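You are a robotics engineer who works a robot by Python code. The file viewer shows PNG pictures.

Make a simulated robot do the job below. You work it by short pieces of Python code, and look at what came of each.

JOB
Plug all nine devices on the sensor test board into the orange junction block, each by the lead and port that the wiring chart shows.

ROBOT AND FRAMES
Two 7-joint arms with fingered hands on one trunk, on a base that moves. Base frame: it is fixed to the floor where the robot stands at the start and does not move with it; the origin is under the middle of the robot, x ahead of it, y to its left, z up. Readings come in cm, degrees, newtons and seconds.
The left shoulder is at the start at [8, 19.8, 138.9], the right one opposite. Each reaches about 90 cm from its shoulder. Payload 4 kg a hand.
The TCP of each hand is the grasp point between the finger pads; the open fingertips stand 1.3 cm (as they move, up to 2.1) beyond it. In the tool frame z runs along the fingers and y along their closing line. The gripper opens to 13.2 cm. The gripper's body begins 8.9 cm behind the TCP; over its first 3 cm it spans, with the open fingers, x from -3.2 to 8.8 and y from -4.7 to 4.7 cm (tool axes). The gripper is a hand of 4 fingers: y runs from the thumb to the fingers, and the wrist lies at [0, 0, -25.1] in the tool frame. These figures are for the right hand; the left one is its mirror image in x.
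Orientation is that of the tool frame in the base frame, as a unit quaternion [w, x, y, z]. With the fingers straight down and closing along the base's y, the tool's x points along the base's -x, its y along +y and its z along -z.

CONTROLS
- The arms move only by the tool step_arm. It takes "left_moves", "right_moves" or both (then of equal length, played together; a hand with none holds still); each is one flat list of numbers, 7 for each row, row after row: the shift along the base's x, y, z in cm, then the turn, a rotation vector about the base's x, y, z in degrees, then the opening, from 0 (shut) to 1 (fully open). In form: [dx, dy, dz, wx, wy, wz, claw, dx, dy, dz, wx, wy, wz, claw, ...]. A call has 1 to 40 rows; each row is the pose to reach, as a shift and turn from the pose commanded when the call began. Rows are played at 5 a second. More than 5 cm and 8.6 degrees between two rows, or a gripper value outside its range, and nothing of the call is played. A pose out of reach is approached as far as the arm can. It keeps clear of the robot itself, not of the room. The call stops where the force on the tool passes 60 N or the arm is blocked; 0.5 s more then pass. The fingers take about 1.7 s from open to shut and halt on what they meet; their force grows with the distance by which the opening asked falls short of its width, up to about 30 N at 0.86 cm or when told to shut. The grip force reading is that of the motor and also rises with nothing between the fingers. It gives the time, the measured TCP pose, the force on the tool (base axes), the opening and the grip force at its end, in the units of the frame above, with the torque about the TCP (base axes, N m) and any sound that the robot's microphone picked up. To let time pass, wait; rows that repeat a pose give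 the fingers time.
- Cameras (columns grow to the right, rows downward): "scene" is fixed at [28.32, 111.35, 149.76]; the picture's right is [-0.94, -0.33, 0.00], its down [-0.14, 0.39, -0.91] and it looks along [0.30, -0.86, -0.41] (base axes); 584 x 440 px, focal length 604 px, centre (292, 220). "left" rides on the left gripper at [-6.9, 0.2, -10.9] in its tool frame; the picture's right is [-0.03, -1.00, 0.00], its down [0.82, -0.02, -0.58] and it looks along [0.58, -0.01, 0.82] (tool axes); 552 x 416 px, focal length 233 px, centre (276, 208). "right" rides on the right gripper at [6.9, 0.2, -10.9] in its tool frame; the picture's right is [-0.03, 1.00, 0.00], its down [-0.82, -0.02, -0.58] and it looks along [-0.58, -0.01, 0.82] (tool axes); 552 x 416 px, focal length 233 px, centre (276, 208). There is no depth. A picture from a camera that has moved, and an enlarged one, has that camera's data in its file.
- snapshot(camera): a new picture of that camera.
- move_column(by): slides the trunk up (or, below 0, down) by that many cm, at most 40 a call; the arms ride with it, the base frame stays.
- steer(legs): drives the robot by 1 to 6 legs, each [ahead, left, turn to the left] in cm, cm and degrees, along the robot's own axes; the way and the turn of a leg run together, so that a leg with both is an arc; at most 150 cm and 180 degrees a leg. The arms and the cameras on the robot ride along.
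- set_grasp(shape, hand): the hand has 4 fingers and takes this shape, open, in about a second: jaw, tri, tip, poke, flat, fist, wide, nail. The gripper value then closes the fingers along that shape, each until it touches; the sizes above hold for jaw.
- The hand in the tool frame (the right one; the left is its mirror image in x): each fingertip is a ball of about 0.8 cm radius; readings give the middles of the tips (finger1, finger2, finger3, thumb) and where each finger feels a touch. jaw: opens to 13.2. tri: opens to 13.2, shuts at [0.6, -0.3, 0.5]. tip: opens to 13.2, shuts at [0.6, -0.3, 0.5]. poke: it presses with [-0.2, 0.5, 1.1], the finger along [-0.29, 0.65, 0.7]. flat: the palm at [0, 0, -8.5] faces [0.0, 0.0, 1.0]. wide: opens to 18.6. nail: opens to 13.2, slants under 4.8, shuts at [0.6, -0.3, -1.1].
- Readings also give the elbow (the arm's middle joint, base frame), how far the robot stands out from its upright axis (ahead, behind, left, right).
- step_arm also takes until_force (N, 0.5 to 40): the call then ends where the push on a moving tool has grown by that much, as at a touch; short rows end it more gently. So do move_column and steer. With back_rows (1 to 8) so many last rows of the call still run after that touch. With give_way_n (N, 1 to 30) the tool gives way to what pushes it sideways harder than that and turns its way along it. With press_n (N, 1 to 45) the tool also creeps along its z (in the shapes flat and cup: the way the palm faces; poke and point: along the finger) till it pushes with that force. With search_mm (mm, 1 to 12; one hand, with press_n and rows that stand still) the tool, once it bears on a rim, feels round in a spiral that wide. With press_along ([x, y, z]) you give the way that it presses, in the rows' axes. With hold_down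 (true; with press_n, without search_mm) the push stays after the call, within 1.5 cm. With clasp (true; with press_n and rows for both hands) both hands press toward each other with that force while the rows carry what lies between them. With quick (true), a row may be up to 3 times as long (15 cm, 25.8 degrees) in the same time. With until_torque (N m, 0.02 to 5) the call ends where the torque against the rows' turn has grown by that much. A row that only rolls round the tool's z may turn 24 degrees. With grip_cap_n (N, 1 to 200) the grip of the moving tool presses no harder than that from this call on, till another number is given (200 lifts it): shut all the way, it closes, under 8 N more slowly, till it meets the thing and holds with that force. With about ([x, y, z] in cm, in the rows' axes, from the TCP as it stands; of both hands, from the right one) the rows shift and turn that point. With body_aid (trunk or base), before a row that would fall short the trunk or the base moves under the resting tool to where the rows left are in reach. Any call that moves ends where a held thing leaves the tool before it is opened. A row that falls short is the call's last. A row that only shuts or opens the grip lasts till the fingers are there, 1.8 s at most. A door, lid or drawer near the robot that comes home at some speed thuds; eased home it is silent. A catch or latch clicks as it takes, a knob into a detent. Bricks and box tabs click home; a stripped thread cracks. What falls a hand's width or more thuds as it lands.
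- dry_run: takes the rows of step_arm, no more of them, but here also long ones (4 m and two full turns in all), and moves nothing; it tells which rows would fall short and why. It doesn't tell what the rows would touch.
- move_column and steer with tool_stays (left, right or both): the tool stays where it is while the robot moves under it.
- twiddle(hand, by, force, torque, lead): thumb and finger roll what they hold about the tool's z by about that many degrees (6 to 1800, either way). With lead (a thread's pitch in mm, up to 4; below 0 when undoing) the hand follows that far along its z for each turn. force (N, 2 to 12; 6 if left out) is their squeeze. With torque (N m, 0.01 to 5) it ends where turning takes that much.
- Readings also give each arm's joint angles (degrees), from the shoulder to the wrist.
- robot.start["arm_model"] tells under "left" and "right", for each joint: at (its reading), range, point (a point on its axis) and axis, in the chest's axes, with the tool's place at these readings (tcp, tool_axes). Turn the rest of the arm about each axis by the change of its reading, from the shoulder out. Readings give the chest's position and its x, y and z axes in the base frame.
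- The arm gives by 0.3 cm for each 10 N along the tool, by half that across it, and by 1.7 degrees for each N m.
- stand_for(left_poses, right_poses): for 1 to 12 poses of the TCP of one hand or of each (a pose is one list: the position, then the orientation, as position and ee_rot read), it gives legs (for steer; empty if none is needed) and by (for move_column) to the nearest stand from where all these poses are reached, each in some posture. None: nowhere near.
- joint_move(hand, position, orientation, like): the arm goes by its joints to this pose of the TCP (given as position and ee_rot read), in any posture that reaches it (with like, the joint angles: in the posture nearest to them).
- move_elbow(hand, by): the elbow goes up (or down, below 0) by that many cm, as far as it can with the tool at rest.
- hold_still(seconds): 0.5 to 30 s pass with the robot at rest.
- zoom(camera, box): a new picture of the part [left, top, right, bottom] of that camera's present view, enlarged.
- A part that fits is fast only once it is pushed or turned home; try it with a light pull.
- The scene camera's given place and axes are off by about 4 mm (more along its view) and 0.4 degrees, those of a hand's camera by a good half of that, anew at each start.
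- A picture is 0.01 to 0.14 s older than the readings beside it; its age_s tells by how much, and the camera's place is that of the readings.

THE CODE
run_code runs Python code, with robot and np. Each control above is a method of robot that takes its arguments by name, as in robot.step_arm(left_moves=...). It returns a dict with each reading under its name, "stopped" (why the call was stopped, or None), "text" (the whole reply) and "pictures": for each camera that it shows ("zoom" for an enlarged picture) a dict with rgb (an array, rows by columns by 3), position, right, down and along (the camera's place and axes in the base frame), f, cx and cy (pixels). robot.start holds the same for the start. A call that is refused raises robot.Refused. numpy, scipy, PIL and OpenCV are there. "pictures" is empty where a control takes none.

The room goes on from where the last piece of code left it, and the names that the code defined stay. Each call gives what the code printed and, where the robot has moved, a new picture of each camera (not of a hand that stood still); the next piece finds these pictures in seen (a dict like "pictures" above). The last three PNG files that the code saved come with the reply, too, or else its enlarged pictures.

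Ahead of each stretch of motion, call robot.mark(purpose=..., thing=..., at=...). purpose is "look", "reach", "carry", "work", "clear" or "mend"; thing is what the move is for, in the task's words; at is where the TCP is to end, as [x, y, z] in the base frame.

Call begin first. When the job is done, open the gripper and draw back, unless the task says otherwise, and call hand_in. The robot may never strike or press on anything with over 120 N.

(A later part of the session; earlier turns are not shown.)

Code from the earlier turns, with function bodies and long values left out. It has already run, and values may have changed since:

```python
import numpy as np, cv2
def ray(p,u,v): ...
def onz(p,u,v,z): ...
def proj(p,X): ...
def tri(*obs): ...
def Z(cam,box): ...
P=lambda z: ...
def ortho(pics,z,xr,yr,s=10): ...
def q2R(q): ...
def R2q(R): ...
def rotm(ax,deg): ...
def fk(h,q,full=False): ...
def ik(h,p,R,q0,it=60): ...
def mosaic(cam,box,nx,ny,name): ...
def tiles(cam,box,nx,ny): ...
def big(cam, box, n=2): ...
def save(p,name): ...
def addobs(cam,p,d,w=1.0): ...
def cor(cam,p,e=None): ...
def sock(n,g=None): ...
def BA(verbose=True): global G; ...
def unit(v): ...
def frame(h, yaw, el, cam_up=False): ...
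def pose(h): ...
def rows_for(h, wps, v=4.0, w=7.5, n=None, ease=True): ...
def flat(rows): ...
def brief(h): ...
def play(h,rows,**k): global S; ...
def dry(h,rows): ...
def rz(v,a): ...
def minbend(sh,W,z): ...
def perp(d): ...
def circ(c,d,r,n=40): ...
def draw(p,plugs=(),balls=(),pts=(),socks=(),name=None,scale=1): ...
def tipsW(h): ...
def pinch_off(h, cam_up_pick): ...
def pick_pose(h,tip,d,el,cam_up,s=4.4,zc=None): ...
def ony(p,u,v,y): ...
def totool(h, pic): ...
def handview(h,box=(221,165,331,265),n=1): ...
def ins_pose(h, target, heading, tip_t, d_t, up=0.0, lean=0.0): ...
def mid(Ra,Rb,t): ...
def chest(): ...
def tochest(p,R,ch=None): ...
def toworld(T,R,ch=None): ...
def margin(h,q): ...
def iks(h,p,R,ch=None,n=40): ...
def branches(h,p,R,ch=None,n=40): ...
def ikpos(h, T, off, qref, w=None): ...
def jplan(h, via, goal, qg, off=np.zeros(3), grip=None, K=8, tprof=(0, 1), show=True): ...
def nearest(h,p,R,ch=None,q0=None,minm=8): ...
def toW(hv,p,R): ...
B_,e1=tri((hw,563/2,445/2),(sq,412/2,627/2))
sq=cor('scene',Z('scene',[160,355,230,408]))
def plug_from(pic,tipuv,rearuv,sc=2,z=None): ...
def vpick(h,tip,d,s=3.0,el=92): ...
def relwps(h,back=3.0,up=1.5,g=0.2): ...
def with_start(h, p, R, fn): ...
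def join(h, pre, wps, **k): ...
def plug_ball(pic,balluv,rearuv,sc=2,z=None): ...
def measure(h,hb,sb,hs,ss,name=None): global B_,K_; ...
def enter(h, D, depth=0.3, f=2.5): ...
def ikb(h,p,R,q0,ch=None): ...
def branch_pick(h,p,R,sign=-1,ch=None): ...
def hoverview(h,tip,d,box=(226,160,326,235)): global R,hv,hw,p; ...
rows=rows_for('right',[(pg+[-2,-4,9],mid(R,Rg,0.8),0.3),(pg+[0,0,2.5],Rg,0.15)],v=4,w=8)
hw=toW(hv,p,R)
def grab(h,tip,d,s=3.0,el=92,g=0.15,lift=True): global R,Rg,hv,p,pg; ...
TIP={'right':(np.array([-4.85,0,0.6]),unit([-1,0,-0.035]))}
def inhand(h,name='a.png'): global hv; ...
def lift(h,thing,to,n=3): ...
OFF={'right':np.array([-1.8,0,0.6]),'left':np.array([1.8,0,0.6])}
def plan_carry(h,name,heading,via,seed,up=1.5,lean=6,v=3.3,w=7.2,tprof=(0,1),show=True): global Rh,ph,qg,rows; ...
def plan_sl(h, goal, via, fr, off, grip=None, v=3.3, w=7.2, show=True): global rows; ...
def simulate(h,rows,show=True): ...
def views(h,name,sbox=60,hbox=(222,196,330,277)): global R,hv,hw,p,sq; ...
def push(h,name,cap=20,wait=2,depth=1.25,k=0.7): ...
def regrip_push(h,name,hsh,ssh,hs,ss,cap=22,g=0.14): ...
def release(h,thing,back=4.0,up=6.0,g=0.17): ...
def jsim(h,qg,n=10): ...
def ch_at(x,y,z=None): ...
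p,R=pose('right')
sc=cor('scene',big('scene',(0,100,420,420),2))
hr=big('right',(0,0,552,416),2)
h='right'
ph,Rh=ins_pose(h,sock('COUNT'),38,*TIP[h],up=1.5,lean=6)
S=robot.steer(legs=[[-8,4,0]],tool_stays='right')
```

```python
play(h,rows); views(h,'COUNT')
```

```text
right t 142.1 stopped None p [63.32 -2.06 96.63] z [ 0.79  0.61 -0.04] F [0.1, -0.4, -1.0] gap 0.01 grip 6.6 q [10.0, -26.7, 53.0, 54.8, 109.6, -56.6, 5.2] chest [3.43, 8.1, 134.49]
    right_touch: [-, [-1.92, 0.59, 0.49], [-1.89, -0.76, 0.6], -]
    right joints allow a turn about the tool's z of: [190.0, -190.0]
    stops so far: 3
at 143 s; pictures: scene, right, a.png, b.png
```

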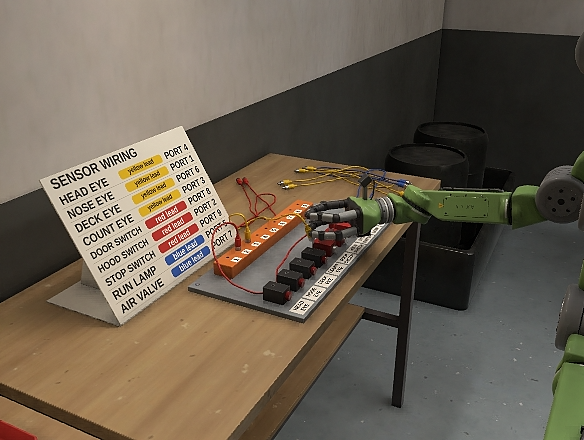

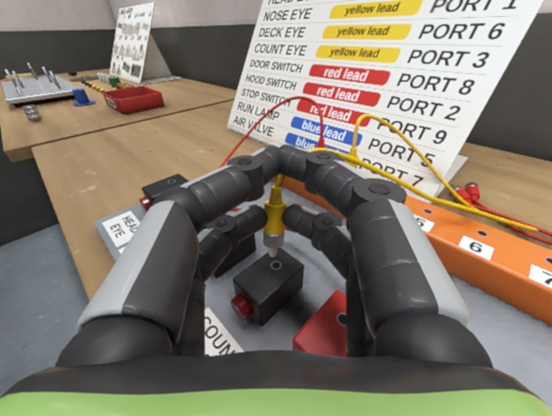

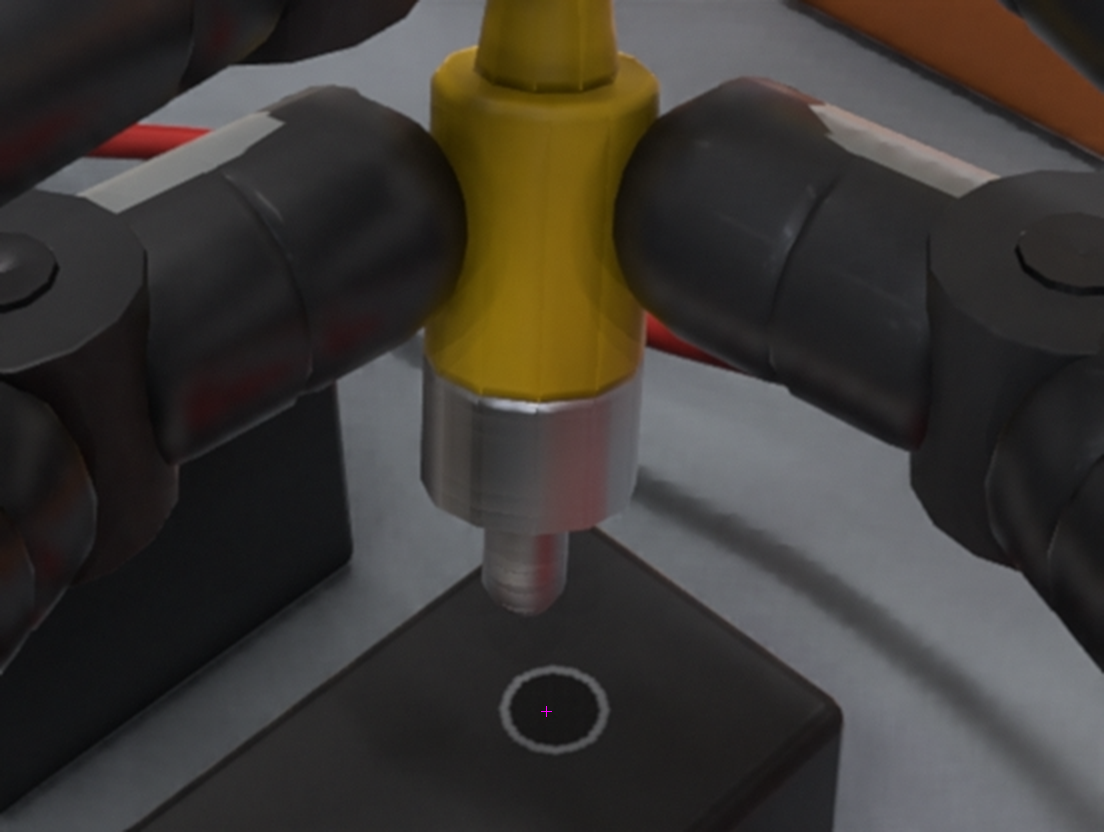

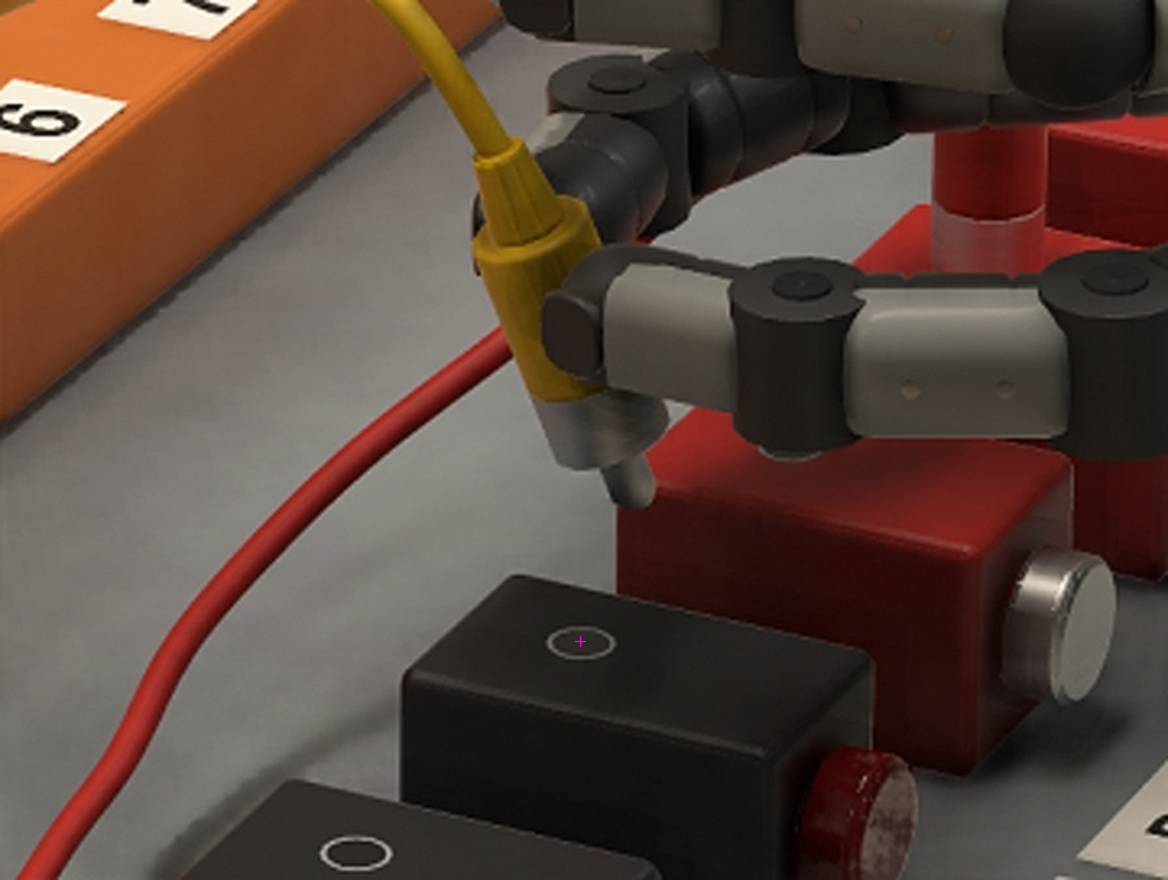

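```python
D=measure(h,(525,572),(631,485),(554,710),(581,642))
Sh,e=tri((hw,545/2,78/2),(sq,533/2,238/2)); ax=unit(Sh-B_); print(Sh,e,np.linalg.norm(Sh-B_),ax,'tilt',np.degrees(np.arccos(ax[2])),'tool',R.T@ax, R.T@(Sh-p))
print(S['right_fingertips'])
sc=cor('scene',big('scene',(190,150,370,285),2)); save(sc,'c.png')
```

```text
ball [63.1  -1.95 92.19] [0.04, 0.04] tool [-4.44 -0.24  0.09] socket [63.58 -1.79 90.21] [0.02, 0.02] diff [ 0.48  0.16 -1.98]
[64.11 -1.39 95.32] [0.06, 0.06] 3.3360903092627923 [0.3  0.17 0.94] tilt 20.282799447013375 tool [0.95 0.06 0.3 ] [-1.27 -0.05  1.1 ]
[[1.79, 0.76, 0.63], [-1.81, 1.2, 0.46], [-1.84, -1.27, 0.48], [1.91, -0.11, 0.49]]
at 144 s; pictures: c.png
```

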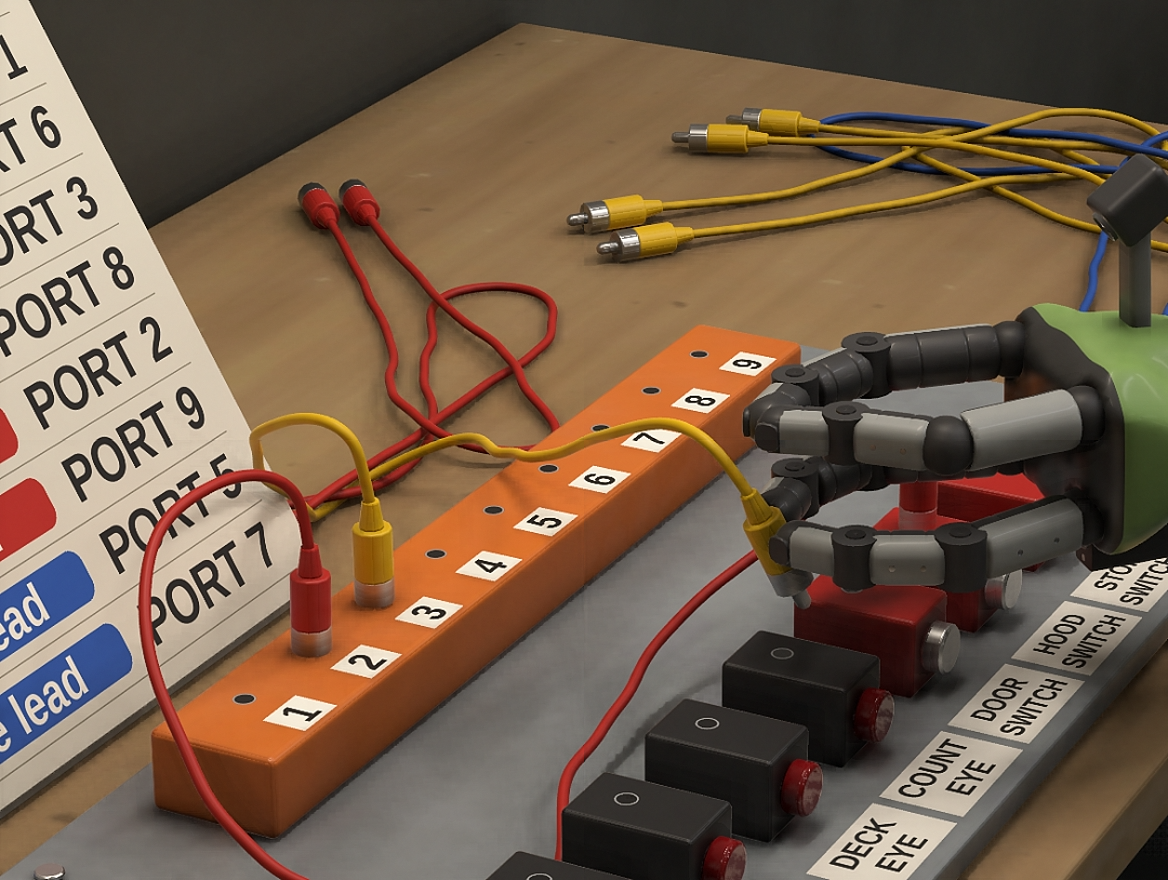

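```python
robot.mark(purpose='work',thing='plug the yellow lead into COUNT EYE',at=list(map(float,p+D+[-0.8,-0.45,-0.6])))
enter(h,D,depth=0.3); views(h,'COUNT')
```

```text
right t 145.6 stopped None p [63.79 -1.9  94.66] z [ 0.79  0.61 -0.04] F [0.7, -0.7, -0.6] gap 0.01 grip 7.0 q [9.7, -22.8, 48.8, 52.0, 112.4, -56.6, 1.1] chest [3.43, 8.11, 134.49]
    right joints allow a turn about the tool's z of: [190.0, -180.0]
    stops so far: 3
at 146 s; pictures: scene, right, a.png, b.png
```

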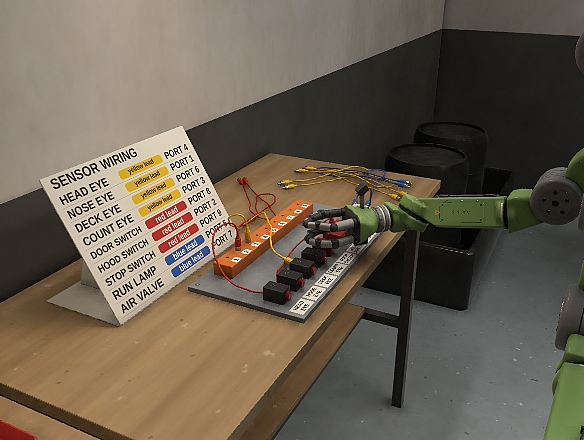

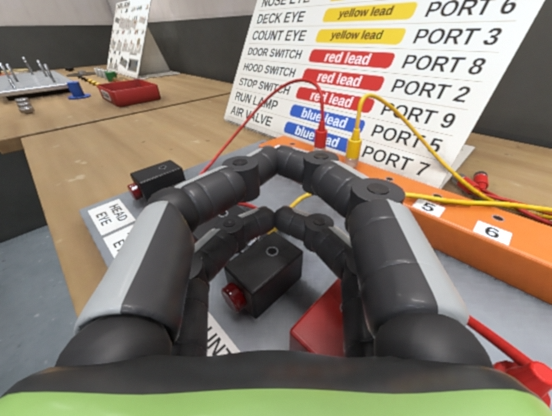

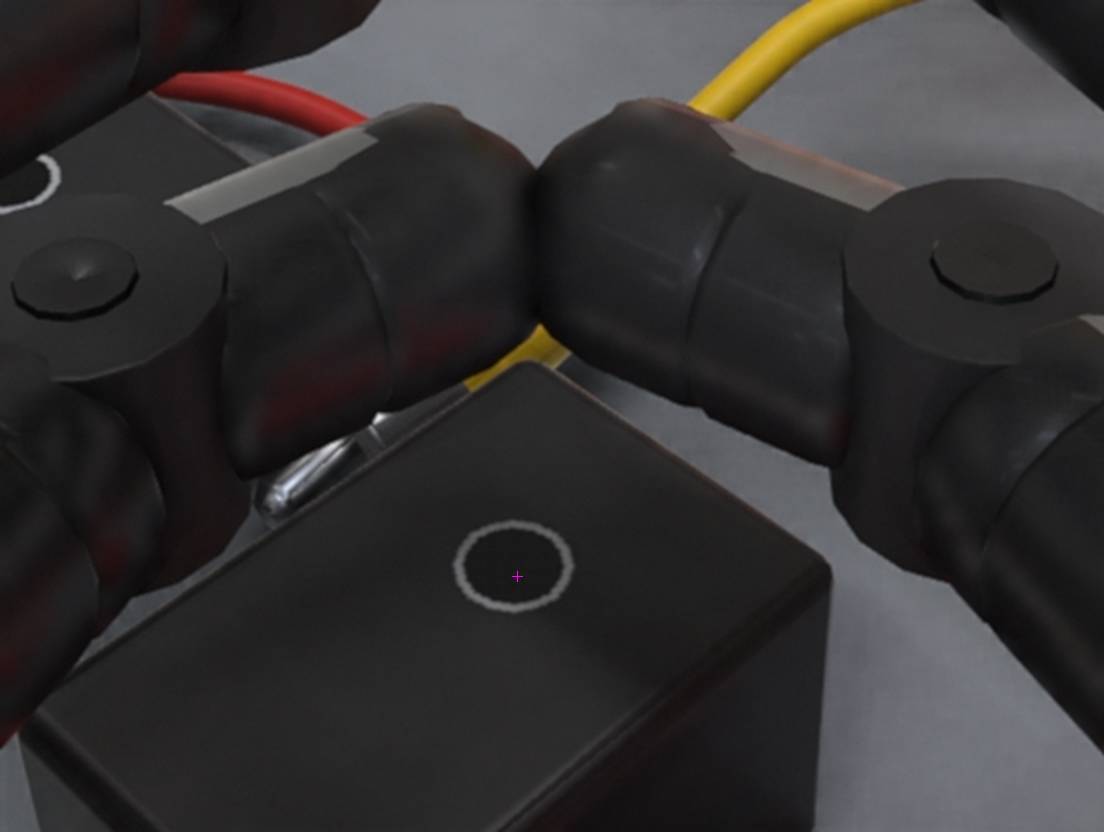

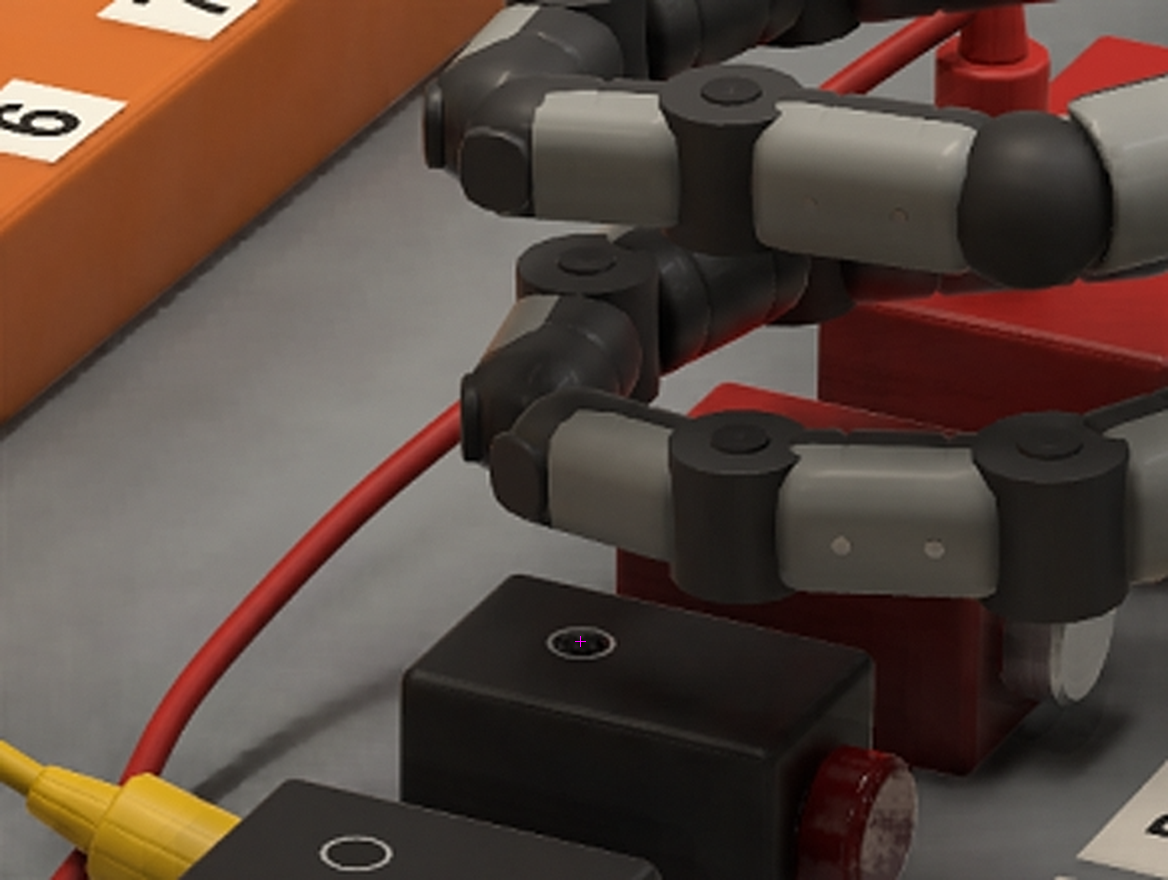

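```python
sc=cor('scene',big('scene',(210,185,340,283),2)); save(sc,'a.png')
hr=toW(totool(h,big('right',(140,120,420,331),2)),*pose(h)); save(hr,'b.png')
print(S['text'])
```

```text
t: 145.6
left_position: [11.24, 84.55, 97.95]
left_ee_rot: [-0.431, 0.564, -0.442, -0.548]
left_ft_force: [1.5, 0.8, 0.1]
left_wrist_torque: [0.0, 0.01, 0.03]
left_finger_gap: 2.37
left_grasp_force: 0.1
left_shape: jaw
left_fingertips: [[-1.81, 1.98, 0.45], [1.87, 2.09, 0.54], [1.83, -2.15, 0.55], [-1.85, -2.1, 0.6]]
left_joint angles: [80.3, -16.2, 28.2, 77.3, 85.7, 27.5, -9.0]
left_elbow: [12.02, 30.1, 102.99]
right_position: [63.79, -1.9, 94.66]
right_ee_rot: [-0.224, 0.683, 0.236, 0.654]
right_ft_force: [0.7, -0.7, -0.6]
right_wrist_torque: [0.03, -0.02, 0.0]
right_finger_gap: 0.01
right_grasp_force: 7.0
right_shape: jaw
right_fingertips: [[1.78, 0.53, 0.54], [-1.72, 0.63, 0.3], [-1.71, -0.72, 0.19], [1.99, -0.28, 0.5]]
right_joint angles: [9.7, -22.8, 48.8, 52.0, 112.4, -56.6, 1.1]
right_elbow: [15.16, -12.29, 105.52]
right joints allow a turn about the tool's z of: [190.0, -180.0]
trunk travel left (down, up): [-75.5, 8.5]
robot x, y, heading: [2.93, 7.73, -0.4]
stands out: [62.5, 27.5, 78.8, 31.5]
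chest position: [3.43, 8.11, 134.49]
chest axes: [[1.0, -0.0051, -0.0009], [0.0051, 1.0, -0.0007], [0.0009, 0.0007, 1.0]]
stops so far: 3
at 146 s; pictures: a.png, b.png
```

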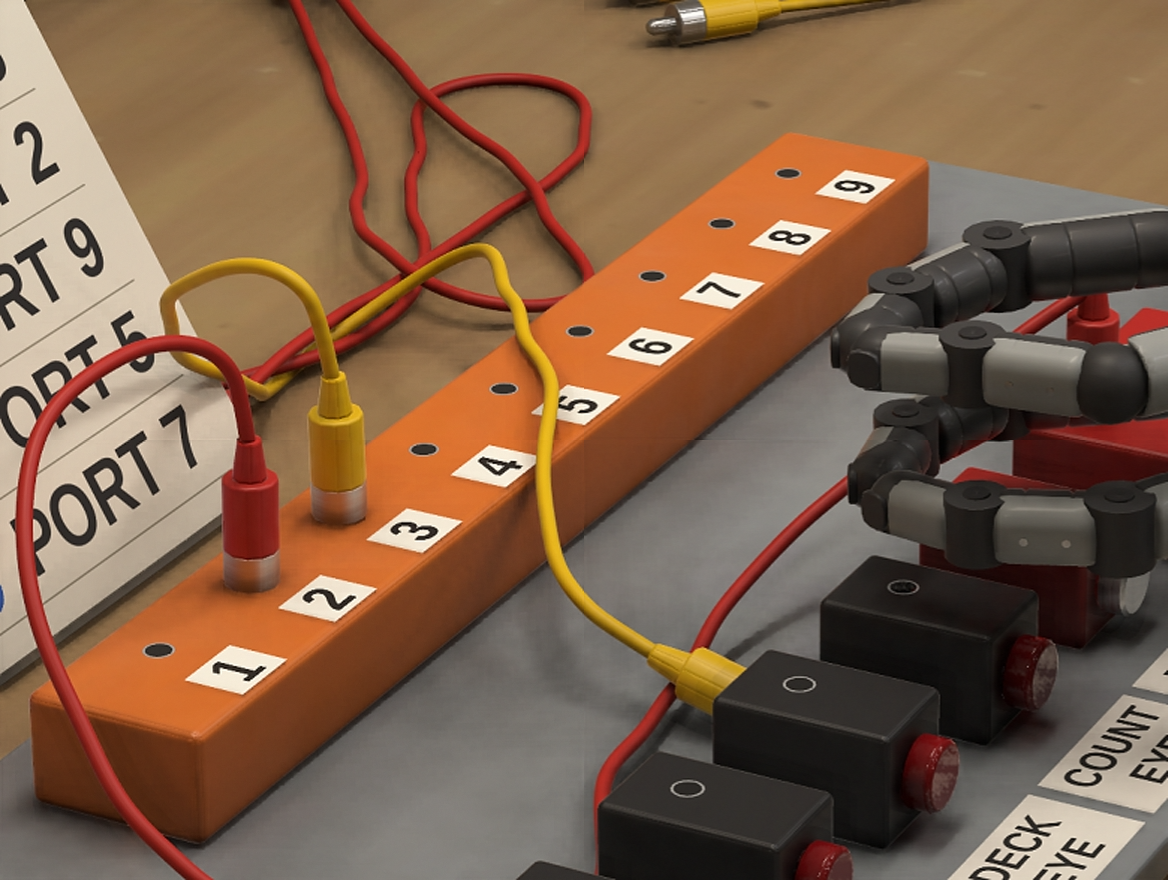

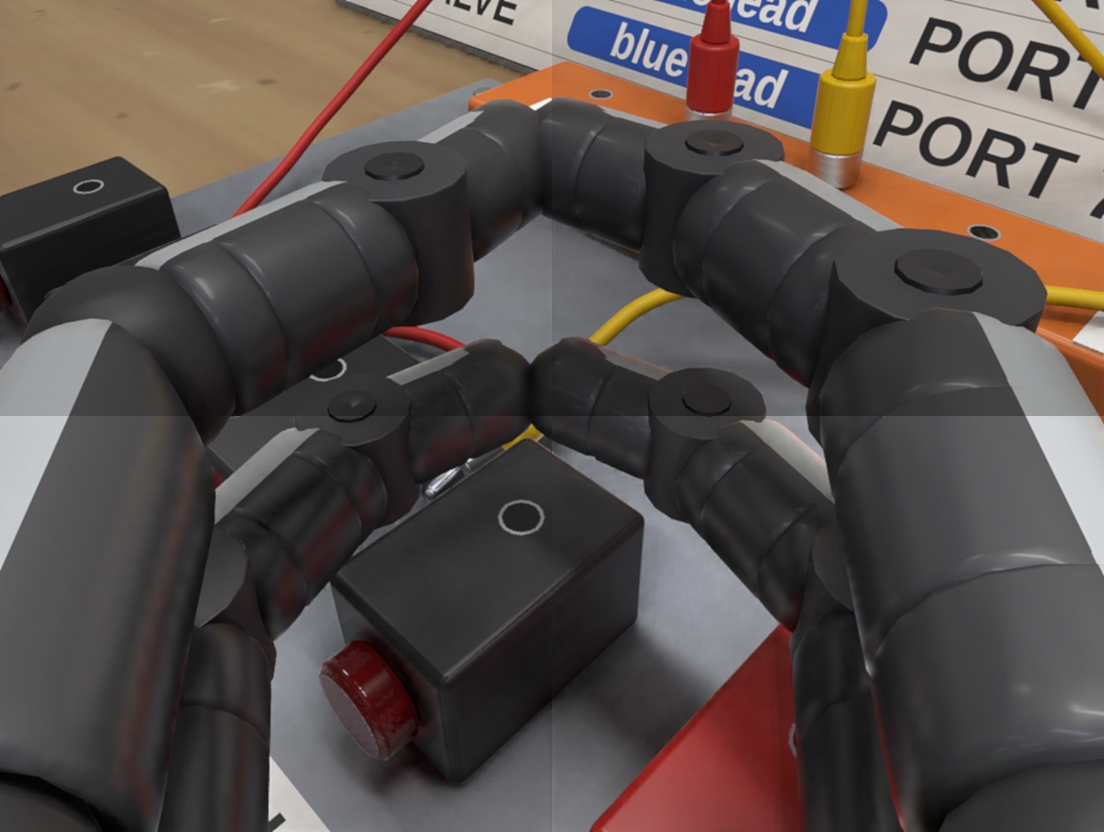

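```python
BZ=87.2
for z in (87.9,88.2,88.5):
    print(z,'ball',onz(hr,430,489,z),'rear',onz(sc,652,656,z),'shoulder',onz(sc,684,671,z))
print('dev rear corners',onz(sc,714,698,90.22),onz(sc,763,651,90.22),onz(sc,821,603,90.22),onz(sc,870,556,90.22))
print('dev bottom',onz(sc,892,846,87.2),onz(sc,892,732,90.22))
print(sock('DECK'),sock('COUNT'))
s2=cor('scene',Z('scene',[268,244,308,274])); draw(s2,name='a.png',scale=2)
```

```text
87.9 ball [64.65  1.68 87.9 ] rear [69.6 -0.5 87.9] shoulder [68.58 -0.01 87.9 ]
88.2 ball [64.46  1.46 88.2 ] rear [69.39  0.05 88.2 ] shoulder [68.39  0.53 88.2 ]
88.5 ball [64.27  1.25 88.5 ] rear [69.19  0.59 88.5 ] shoulder [68.19  1.07 88.5 ]
dev rear corners [65.93  5.22 90.22] [65.64  2.58 90.22] [65.16 -0.27 90.22] [64.84 -3.1  90.22]
dev bottom [61.49  5.35 87.2 ] [61.51  5.41 90.22]
[64.29  3.88 90.22] [63.56 -1.76 90.22]
at 146 s; pictures: a.png
```

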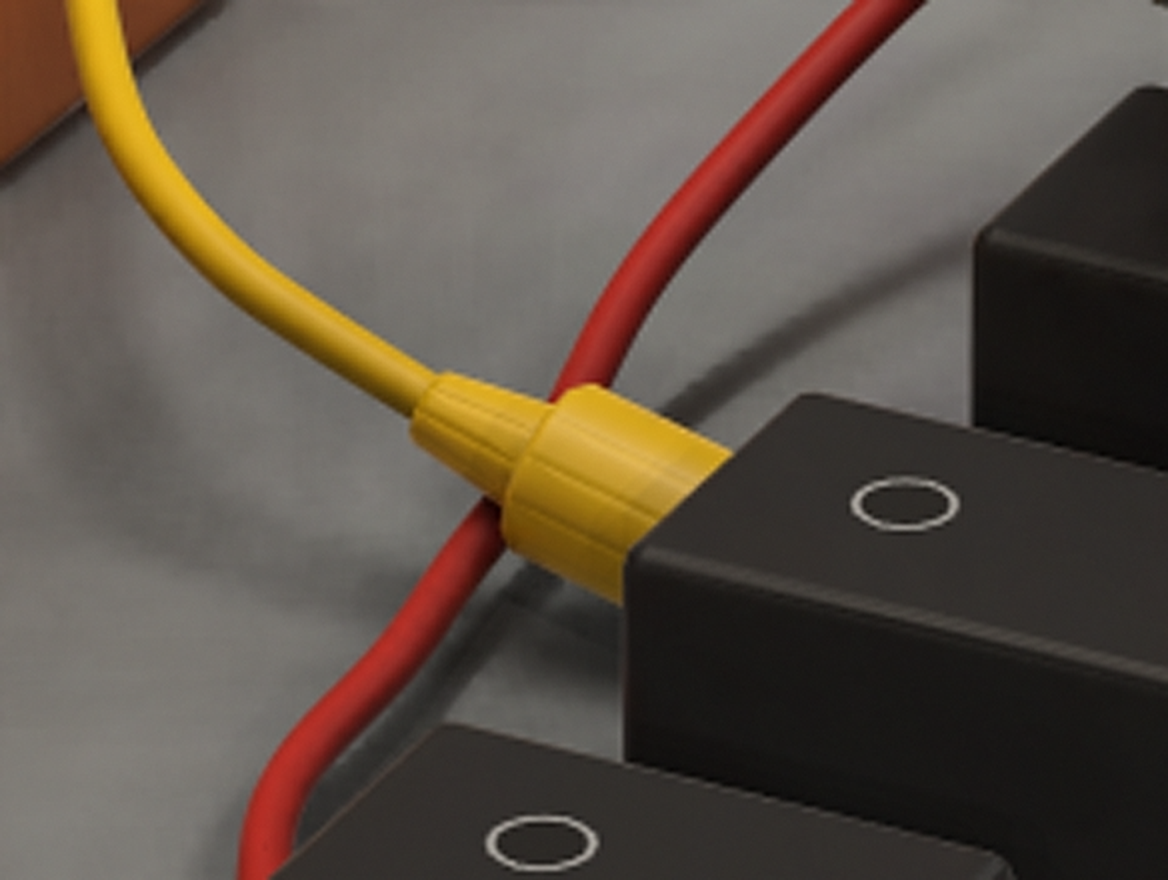

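```python
Bp=onz(hr,430,489,87.5); best=None
for z in np.arange(88,89.3,0.05):
    r_=onz(s2,433/2,398/2,z); e=abs(np.linalg.norm(r_-Bp)-4.51)
    if best is None or e<best[0]: best=(e,r_)
rear=best[1]; d=unit(Bp-rear); tip=Bp+d*0.27; print(Bp,rear,d,np.degrees(np.arctan2(d[1],d[0])))
draw(s2,plugs=[(tip,d)],name='a.png',scale=2)
def apick(h,tip,d,s,el,deep=0.0):
    R=frame(h,np.degrees(np.arctan2(d[1],d[0])),el,False)
    return tip-d*s-R@(OFF[h]*[1,1,0]+[0,0,0.47-deep]),R
for el in (90,96,100):
    pg,Rg=apick(h,tip,d,2.85,el); print(el,pg,Rg[:,2],Rg[:,0],[np.round(q).astype(int) for q in branches(h,pg+[0,0,3],Rg)])
```

```text
[64.91  1.97 87.5 ] [69.09  0.72 88.7 ] [-0.92  0.28 -0.27] 163.33381191971105
90 [69.02  0.74 88.65] [-0.  0. -1.] [ 0.96 -0.29 -0.  ] [array([ -12,   46,   14,   35,  141,  117, -100]), array([ -12,   44,   25,   22,   36, -111,  155])]
96 [68.96  0.76 88.84] [ 0.1  -0.03 -0.99] [ 0.95 -0.29  0.1 ] [array([ -14,   42,    7,   53,  136,  120, -101]), array([ -14,   33,   37,   24,   32, -108,  154])]
100 [68.91  0.77 88.96] [ 0.17 -0.05 -0.98] [ 0.94 -0.28  0.17] [array([ -15,   39,    5,   61,  134,  119, -101]), array([ -15,   27,   44,   24,   28, -105,  154])]
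at 146 s; pictures: a.png
```

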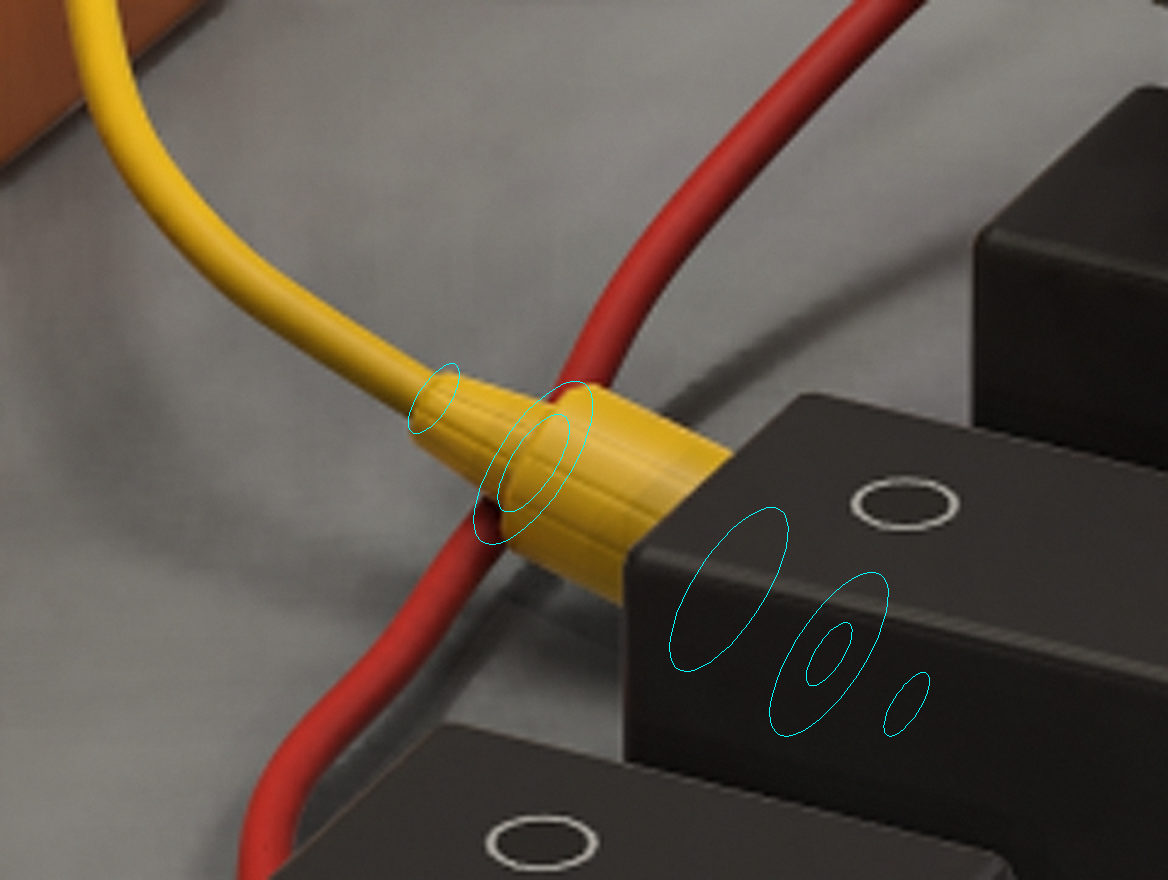

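```python
Bp=onz(hr,430,489,87.68); rear=onz(s2,433/2,398/2,88.8); d=unit(Bp-rear); tip=Bp+d*0.27; print(np.linalg.norm(Bp-rear))
pg,Rg=apick(h,tip,d,2.85,96)
ok=plan_sl(h,(pg+[0,0,3.2],Rg),[[64.6,-1.2,96.0],[66.8,0.8,95.2]],[0.15,0.75],OFF[h],grip=0.15,v=3,w=7.2)
```

```text
4.469444258503272
3 [64.64 -1.35 97.89] wrist [ 44.08 -14.16 104.49] elb [ 13.79 -11.8  109.32] [  4 -36  71  53  80 -44  33] 
5 [65.56 -0.8  97.78] wrist [ 45.69 -10.97 109.27] elb [ 15.17 -11.51 113.11] [ -1 -40  88  42  52 -43  63]  FOLD
6 [66.06 -0.5  97.67] wrist [ 47.02  -9.32 111.45] elb [ 16.46 -11.24 114.6 ] [ -4 -38  93  36  40 -46  78] 
9 [67.49  0.29 97.07] wrist [ 52.74  -4.53 116.8 ] elb [ 22.43  -9.66 117.2 ] [-10 -20  92  23  25 -68 113] 
12 [68.47  0.75 95.59] wrist [ 60.23  -0.61 119.25] elb [ 30.29  -7.28 121.23] [-13  10  79   4  25 -88 134] 
15 [68.93  0.92 92.18] wrist [ 66.37   1.49 117.14] elb [ 36.88  -5.47 122.24] [-14  34  49   4  28 -98 146] 
15 rows: every row is in reach
right fingertips at the last pose, as now bent (base frame): [[70.6, -0.1, 91.8], [67.1, 0.6, 91.7], [67.4, 1.9, 91.8], [70.9, 0.7, 91.9]]
at 146 s; pictures: scene
```

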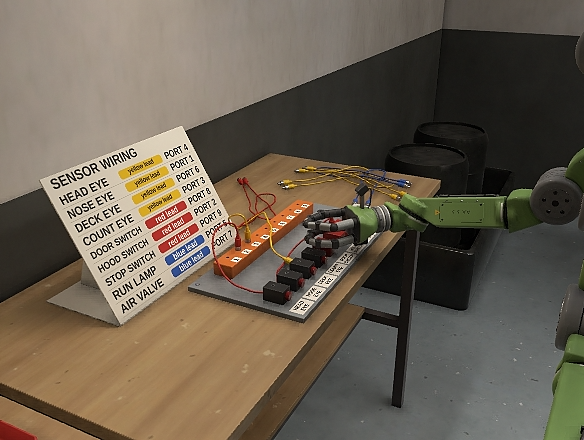

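```python
ok=plan_sl(h,(pg+[0,0,3.2],Rg),[[66.8,-0.5,95.0],[69.5,1.0,94.5],[68.2,1.2,93.2]],[0.12,0.42,0.85],OFF[h],grip=0.15,v=3,w=7.2)
if ok:
    robot.mark(purpose='mend',thing='dropped plug of the yellow lead',at=list(map(float,pg)))
    play(h,rows); hoverview(h,tip,d,box=(216,150,336,240))
    sq=cor('scene',Z('scene',[262,236,312,274])); draw(sq,plugs=[(tip,d)],name='b.png',scale=2)
```

```text
3 [67.41 -0.39 96.86] wrist [ 46.86 -13.2  103.47] elb [ 16.65 -11.84 109.14] [  2 -28  68  46  80 -42  31] 
6 [70.09  0.86 96.37] wrist [ 51.05  -7.95 110.15] elb [ 20.86 -10.69 115.38] [ -5 -24  89  22  40 -41  76] 
9 [70.05  0.94 95.65] wrist [ 55.31  -3.89 115.39] elb [ 25.27  -9.1  119.39] [-10  -9  92   7  23 -60 110] 
12 [69.74  0.95 94.42] wrist [ 61.5   -0.41 118.09] elb [ 31.63  -7.02 121.05] [-13  14  73   4  24 -85 133] 
15 [68.93  0.92 92.18] wrist [ 66.37   1.49 117.14] elb [ 36.88  -5.47 122.24] [-14  34  49   4  28 -98 146] 
15 rows: every row is in reach
right fingertips at the last pose, as now bent (base frame): [[70.6, -0.1, 91.8], [67.1, 0.6, 91.7], [67.4, 1.9, 91.8], [70.9, 0.7, 91.9]]
right t 149.2 stopped None p [68.98  0.86 92.02] z [ 0.1  -0.03 -0.99] F [0.2, 0.0, 0.1] gap 1.85 grip 0.1 q [-13.8, 33.6, 51.5, 1.1, 26.6, -96.9, 145.9] chest [3.67, 8.28, 134.69]
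    right joints allow a turn about the tool's z of: [20.0, -330.0]
    stops so far: 3
at 149 s; pictures: scene, right, a.png, b.png
```

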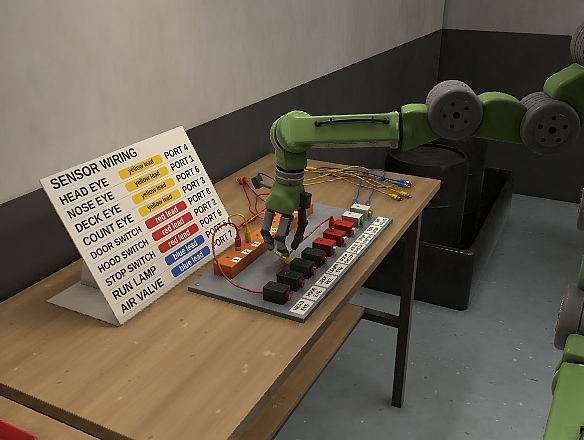

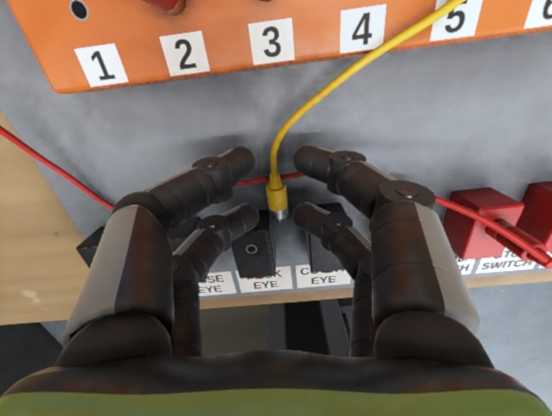

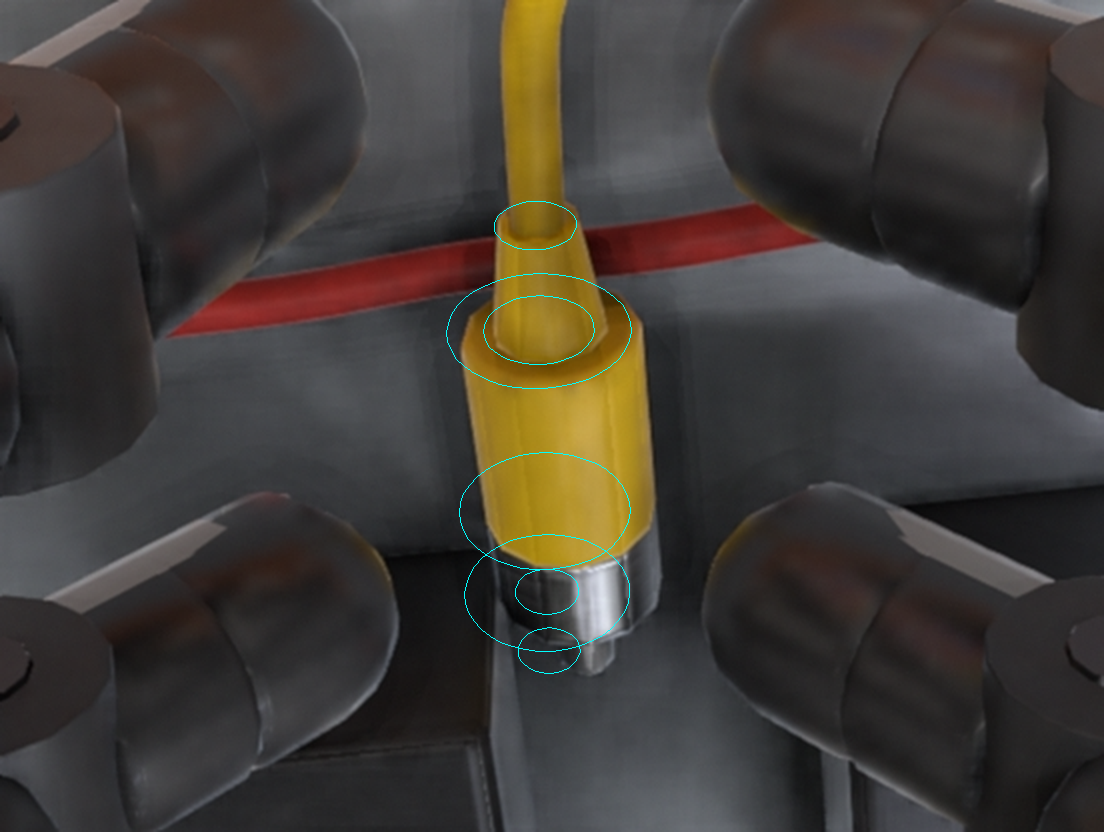

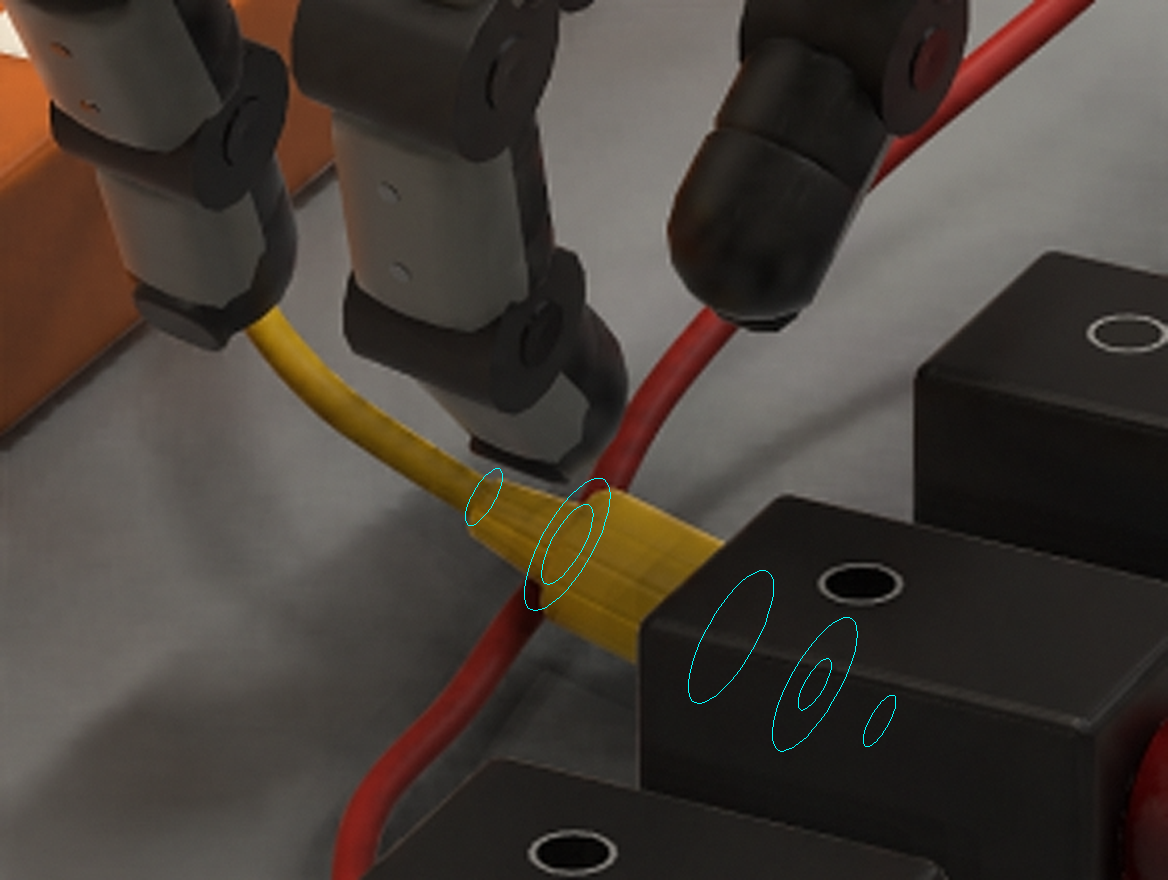

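```python
r_,e1=tri((hw,538/2,227/2),(sq,484/2,497/2)); sh_,e2=tri((hw,552/2,336/2),(sq,573/2,548/2)); b_,e3=tri((hw,584/2,652/2),(hr,430,489))
print(r_,e1,sh_,e2,b_,e3,np.linalg.norm(r_-b_))
d=unit(b_-r_); tip=b_+0.27*d; print(d,np.degrees(np.arctan2(d[1],d[0])))
print('red',onz(hw,700/2,232/2,87.8),onz(hw,700/2,232/2,88.4),onz(hw,380/2,283/2,87.6))
pg,Rg=apick(h,tip,d,2.8,96); print(pg,pg+Rg@(OFF[h]*[1,1,0]+[0,0,.47]))
draw(hw,plugs=[(tip,d)],name='a.png',scale=2)
```

```text
[69.05  0.88 88.81] [0.01, 0.01] [68.09  1.03 88.52] [0.03, 0.03] [64.72  1.62 87.82] [0.11, 0.11] 4.500634142990863
[-0.96  0.16 -0.22] 170.2605238769681
red [68.32 -0.24 87.8 ] [68.56 -0.25 88.4 ] [68.44  2.33 87.6 ]
[68.87  0.91 89.03] [67.16  1.21 88.38]
at 149 s; pictures: a.png
```

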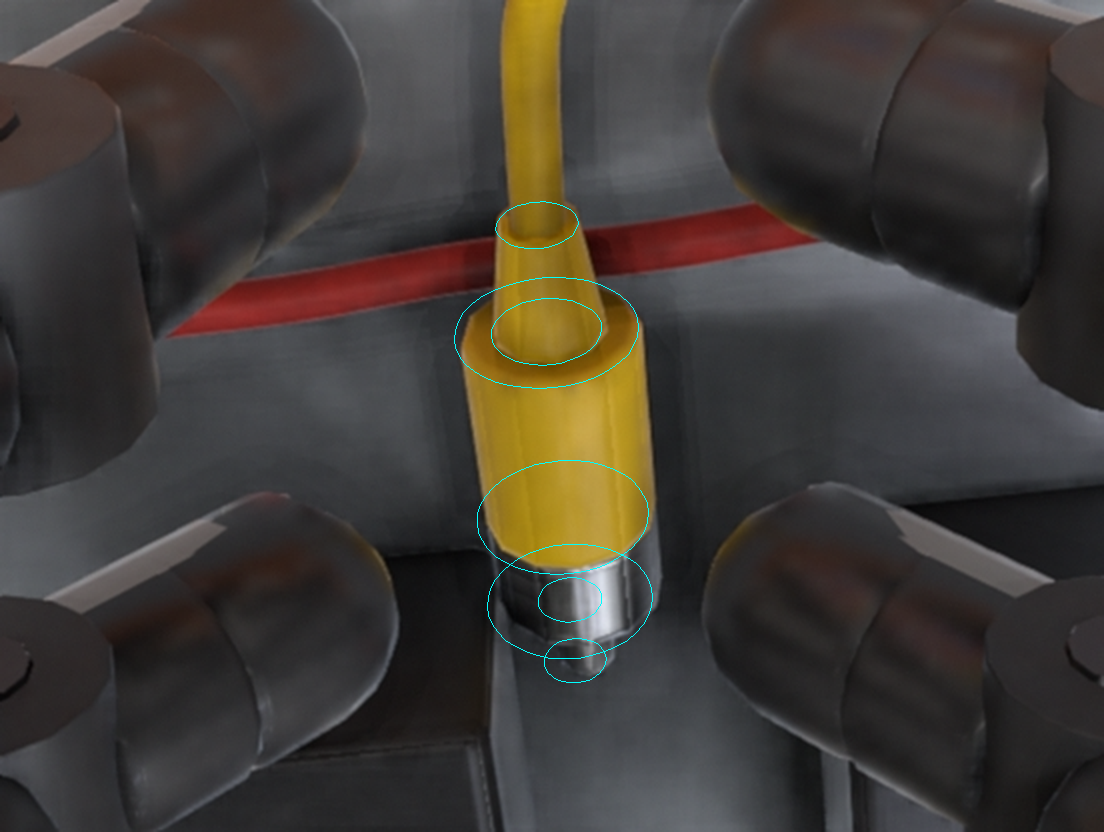

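```python
pg=pg+[0.05,-0.06,-0.08]
play(h,rows_for(h,[(pg+[0,0,1.3],Rg,.15),(pg,Rg,.15)],v=0.8,ease=False),until_force=4)
print(pose(h)[0]-pg)
if not S['stopped']:
    play(h,[[0,0,0,0,0,0,0]]*5,grip_cap_n=4); print(S[h+'_fingertips'])
    p,R=pose(h); hv=totool(h,Z(h,[226,183,326,258])); hw=toW(hv,p,R); draw(hw,plugs=[(tip,d)],name='a.png',scale=2)
    sq=cor('scene',Z('scene',[262,236,312,274])); draw(sq,plugs=[(tip,d)],name='b.png',scale=2)
```

```text
right t 150.8 stopped None p [69.    0.89 89.03] z [ 0.1  -0.02 -0.99] F [0.5, -0.3, 0.1] gap 1.85 grip 0.1 q [-13.5, 33.6, 46.7, 2.8, 25.3, -92.4, 141.1] chest [3.67, 8.28, 134.69]
    right joints allow a turn about the tool's z of: [30.0, -320.0]
    stops so far: 3
[0.08 0.04 0.08]
right t 152.6 stopped None p [68.98  0.9  89.03] z [ 0.1  -0.02 -0.99] F [-0.3, 0.4, 0.6] gap 0.08 grip 3.8 q [-13.5, 33.5, 46.8, 2.8, 25.3, -92.4, 141.1] chest [3.66, 8.28, 134.69]
    right_touch: [-, [-1.86, 0.66, 0.63], [-1.75, -0.73, 0.58], -]
    right joints allow a turn about the tool's z of: [30.0, -320.0]
    stops so far: 3
[[1.76, 0.61, 0.47], [-1.77, 1.27, 0.67], [-1.8, -1.19, 0.65], [1.88, -0.52, 0.48]]
at 153 s; pictures: scene, right, a.png, b.png
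```

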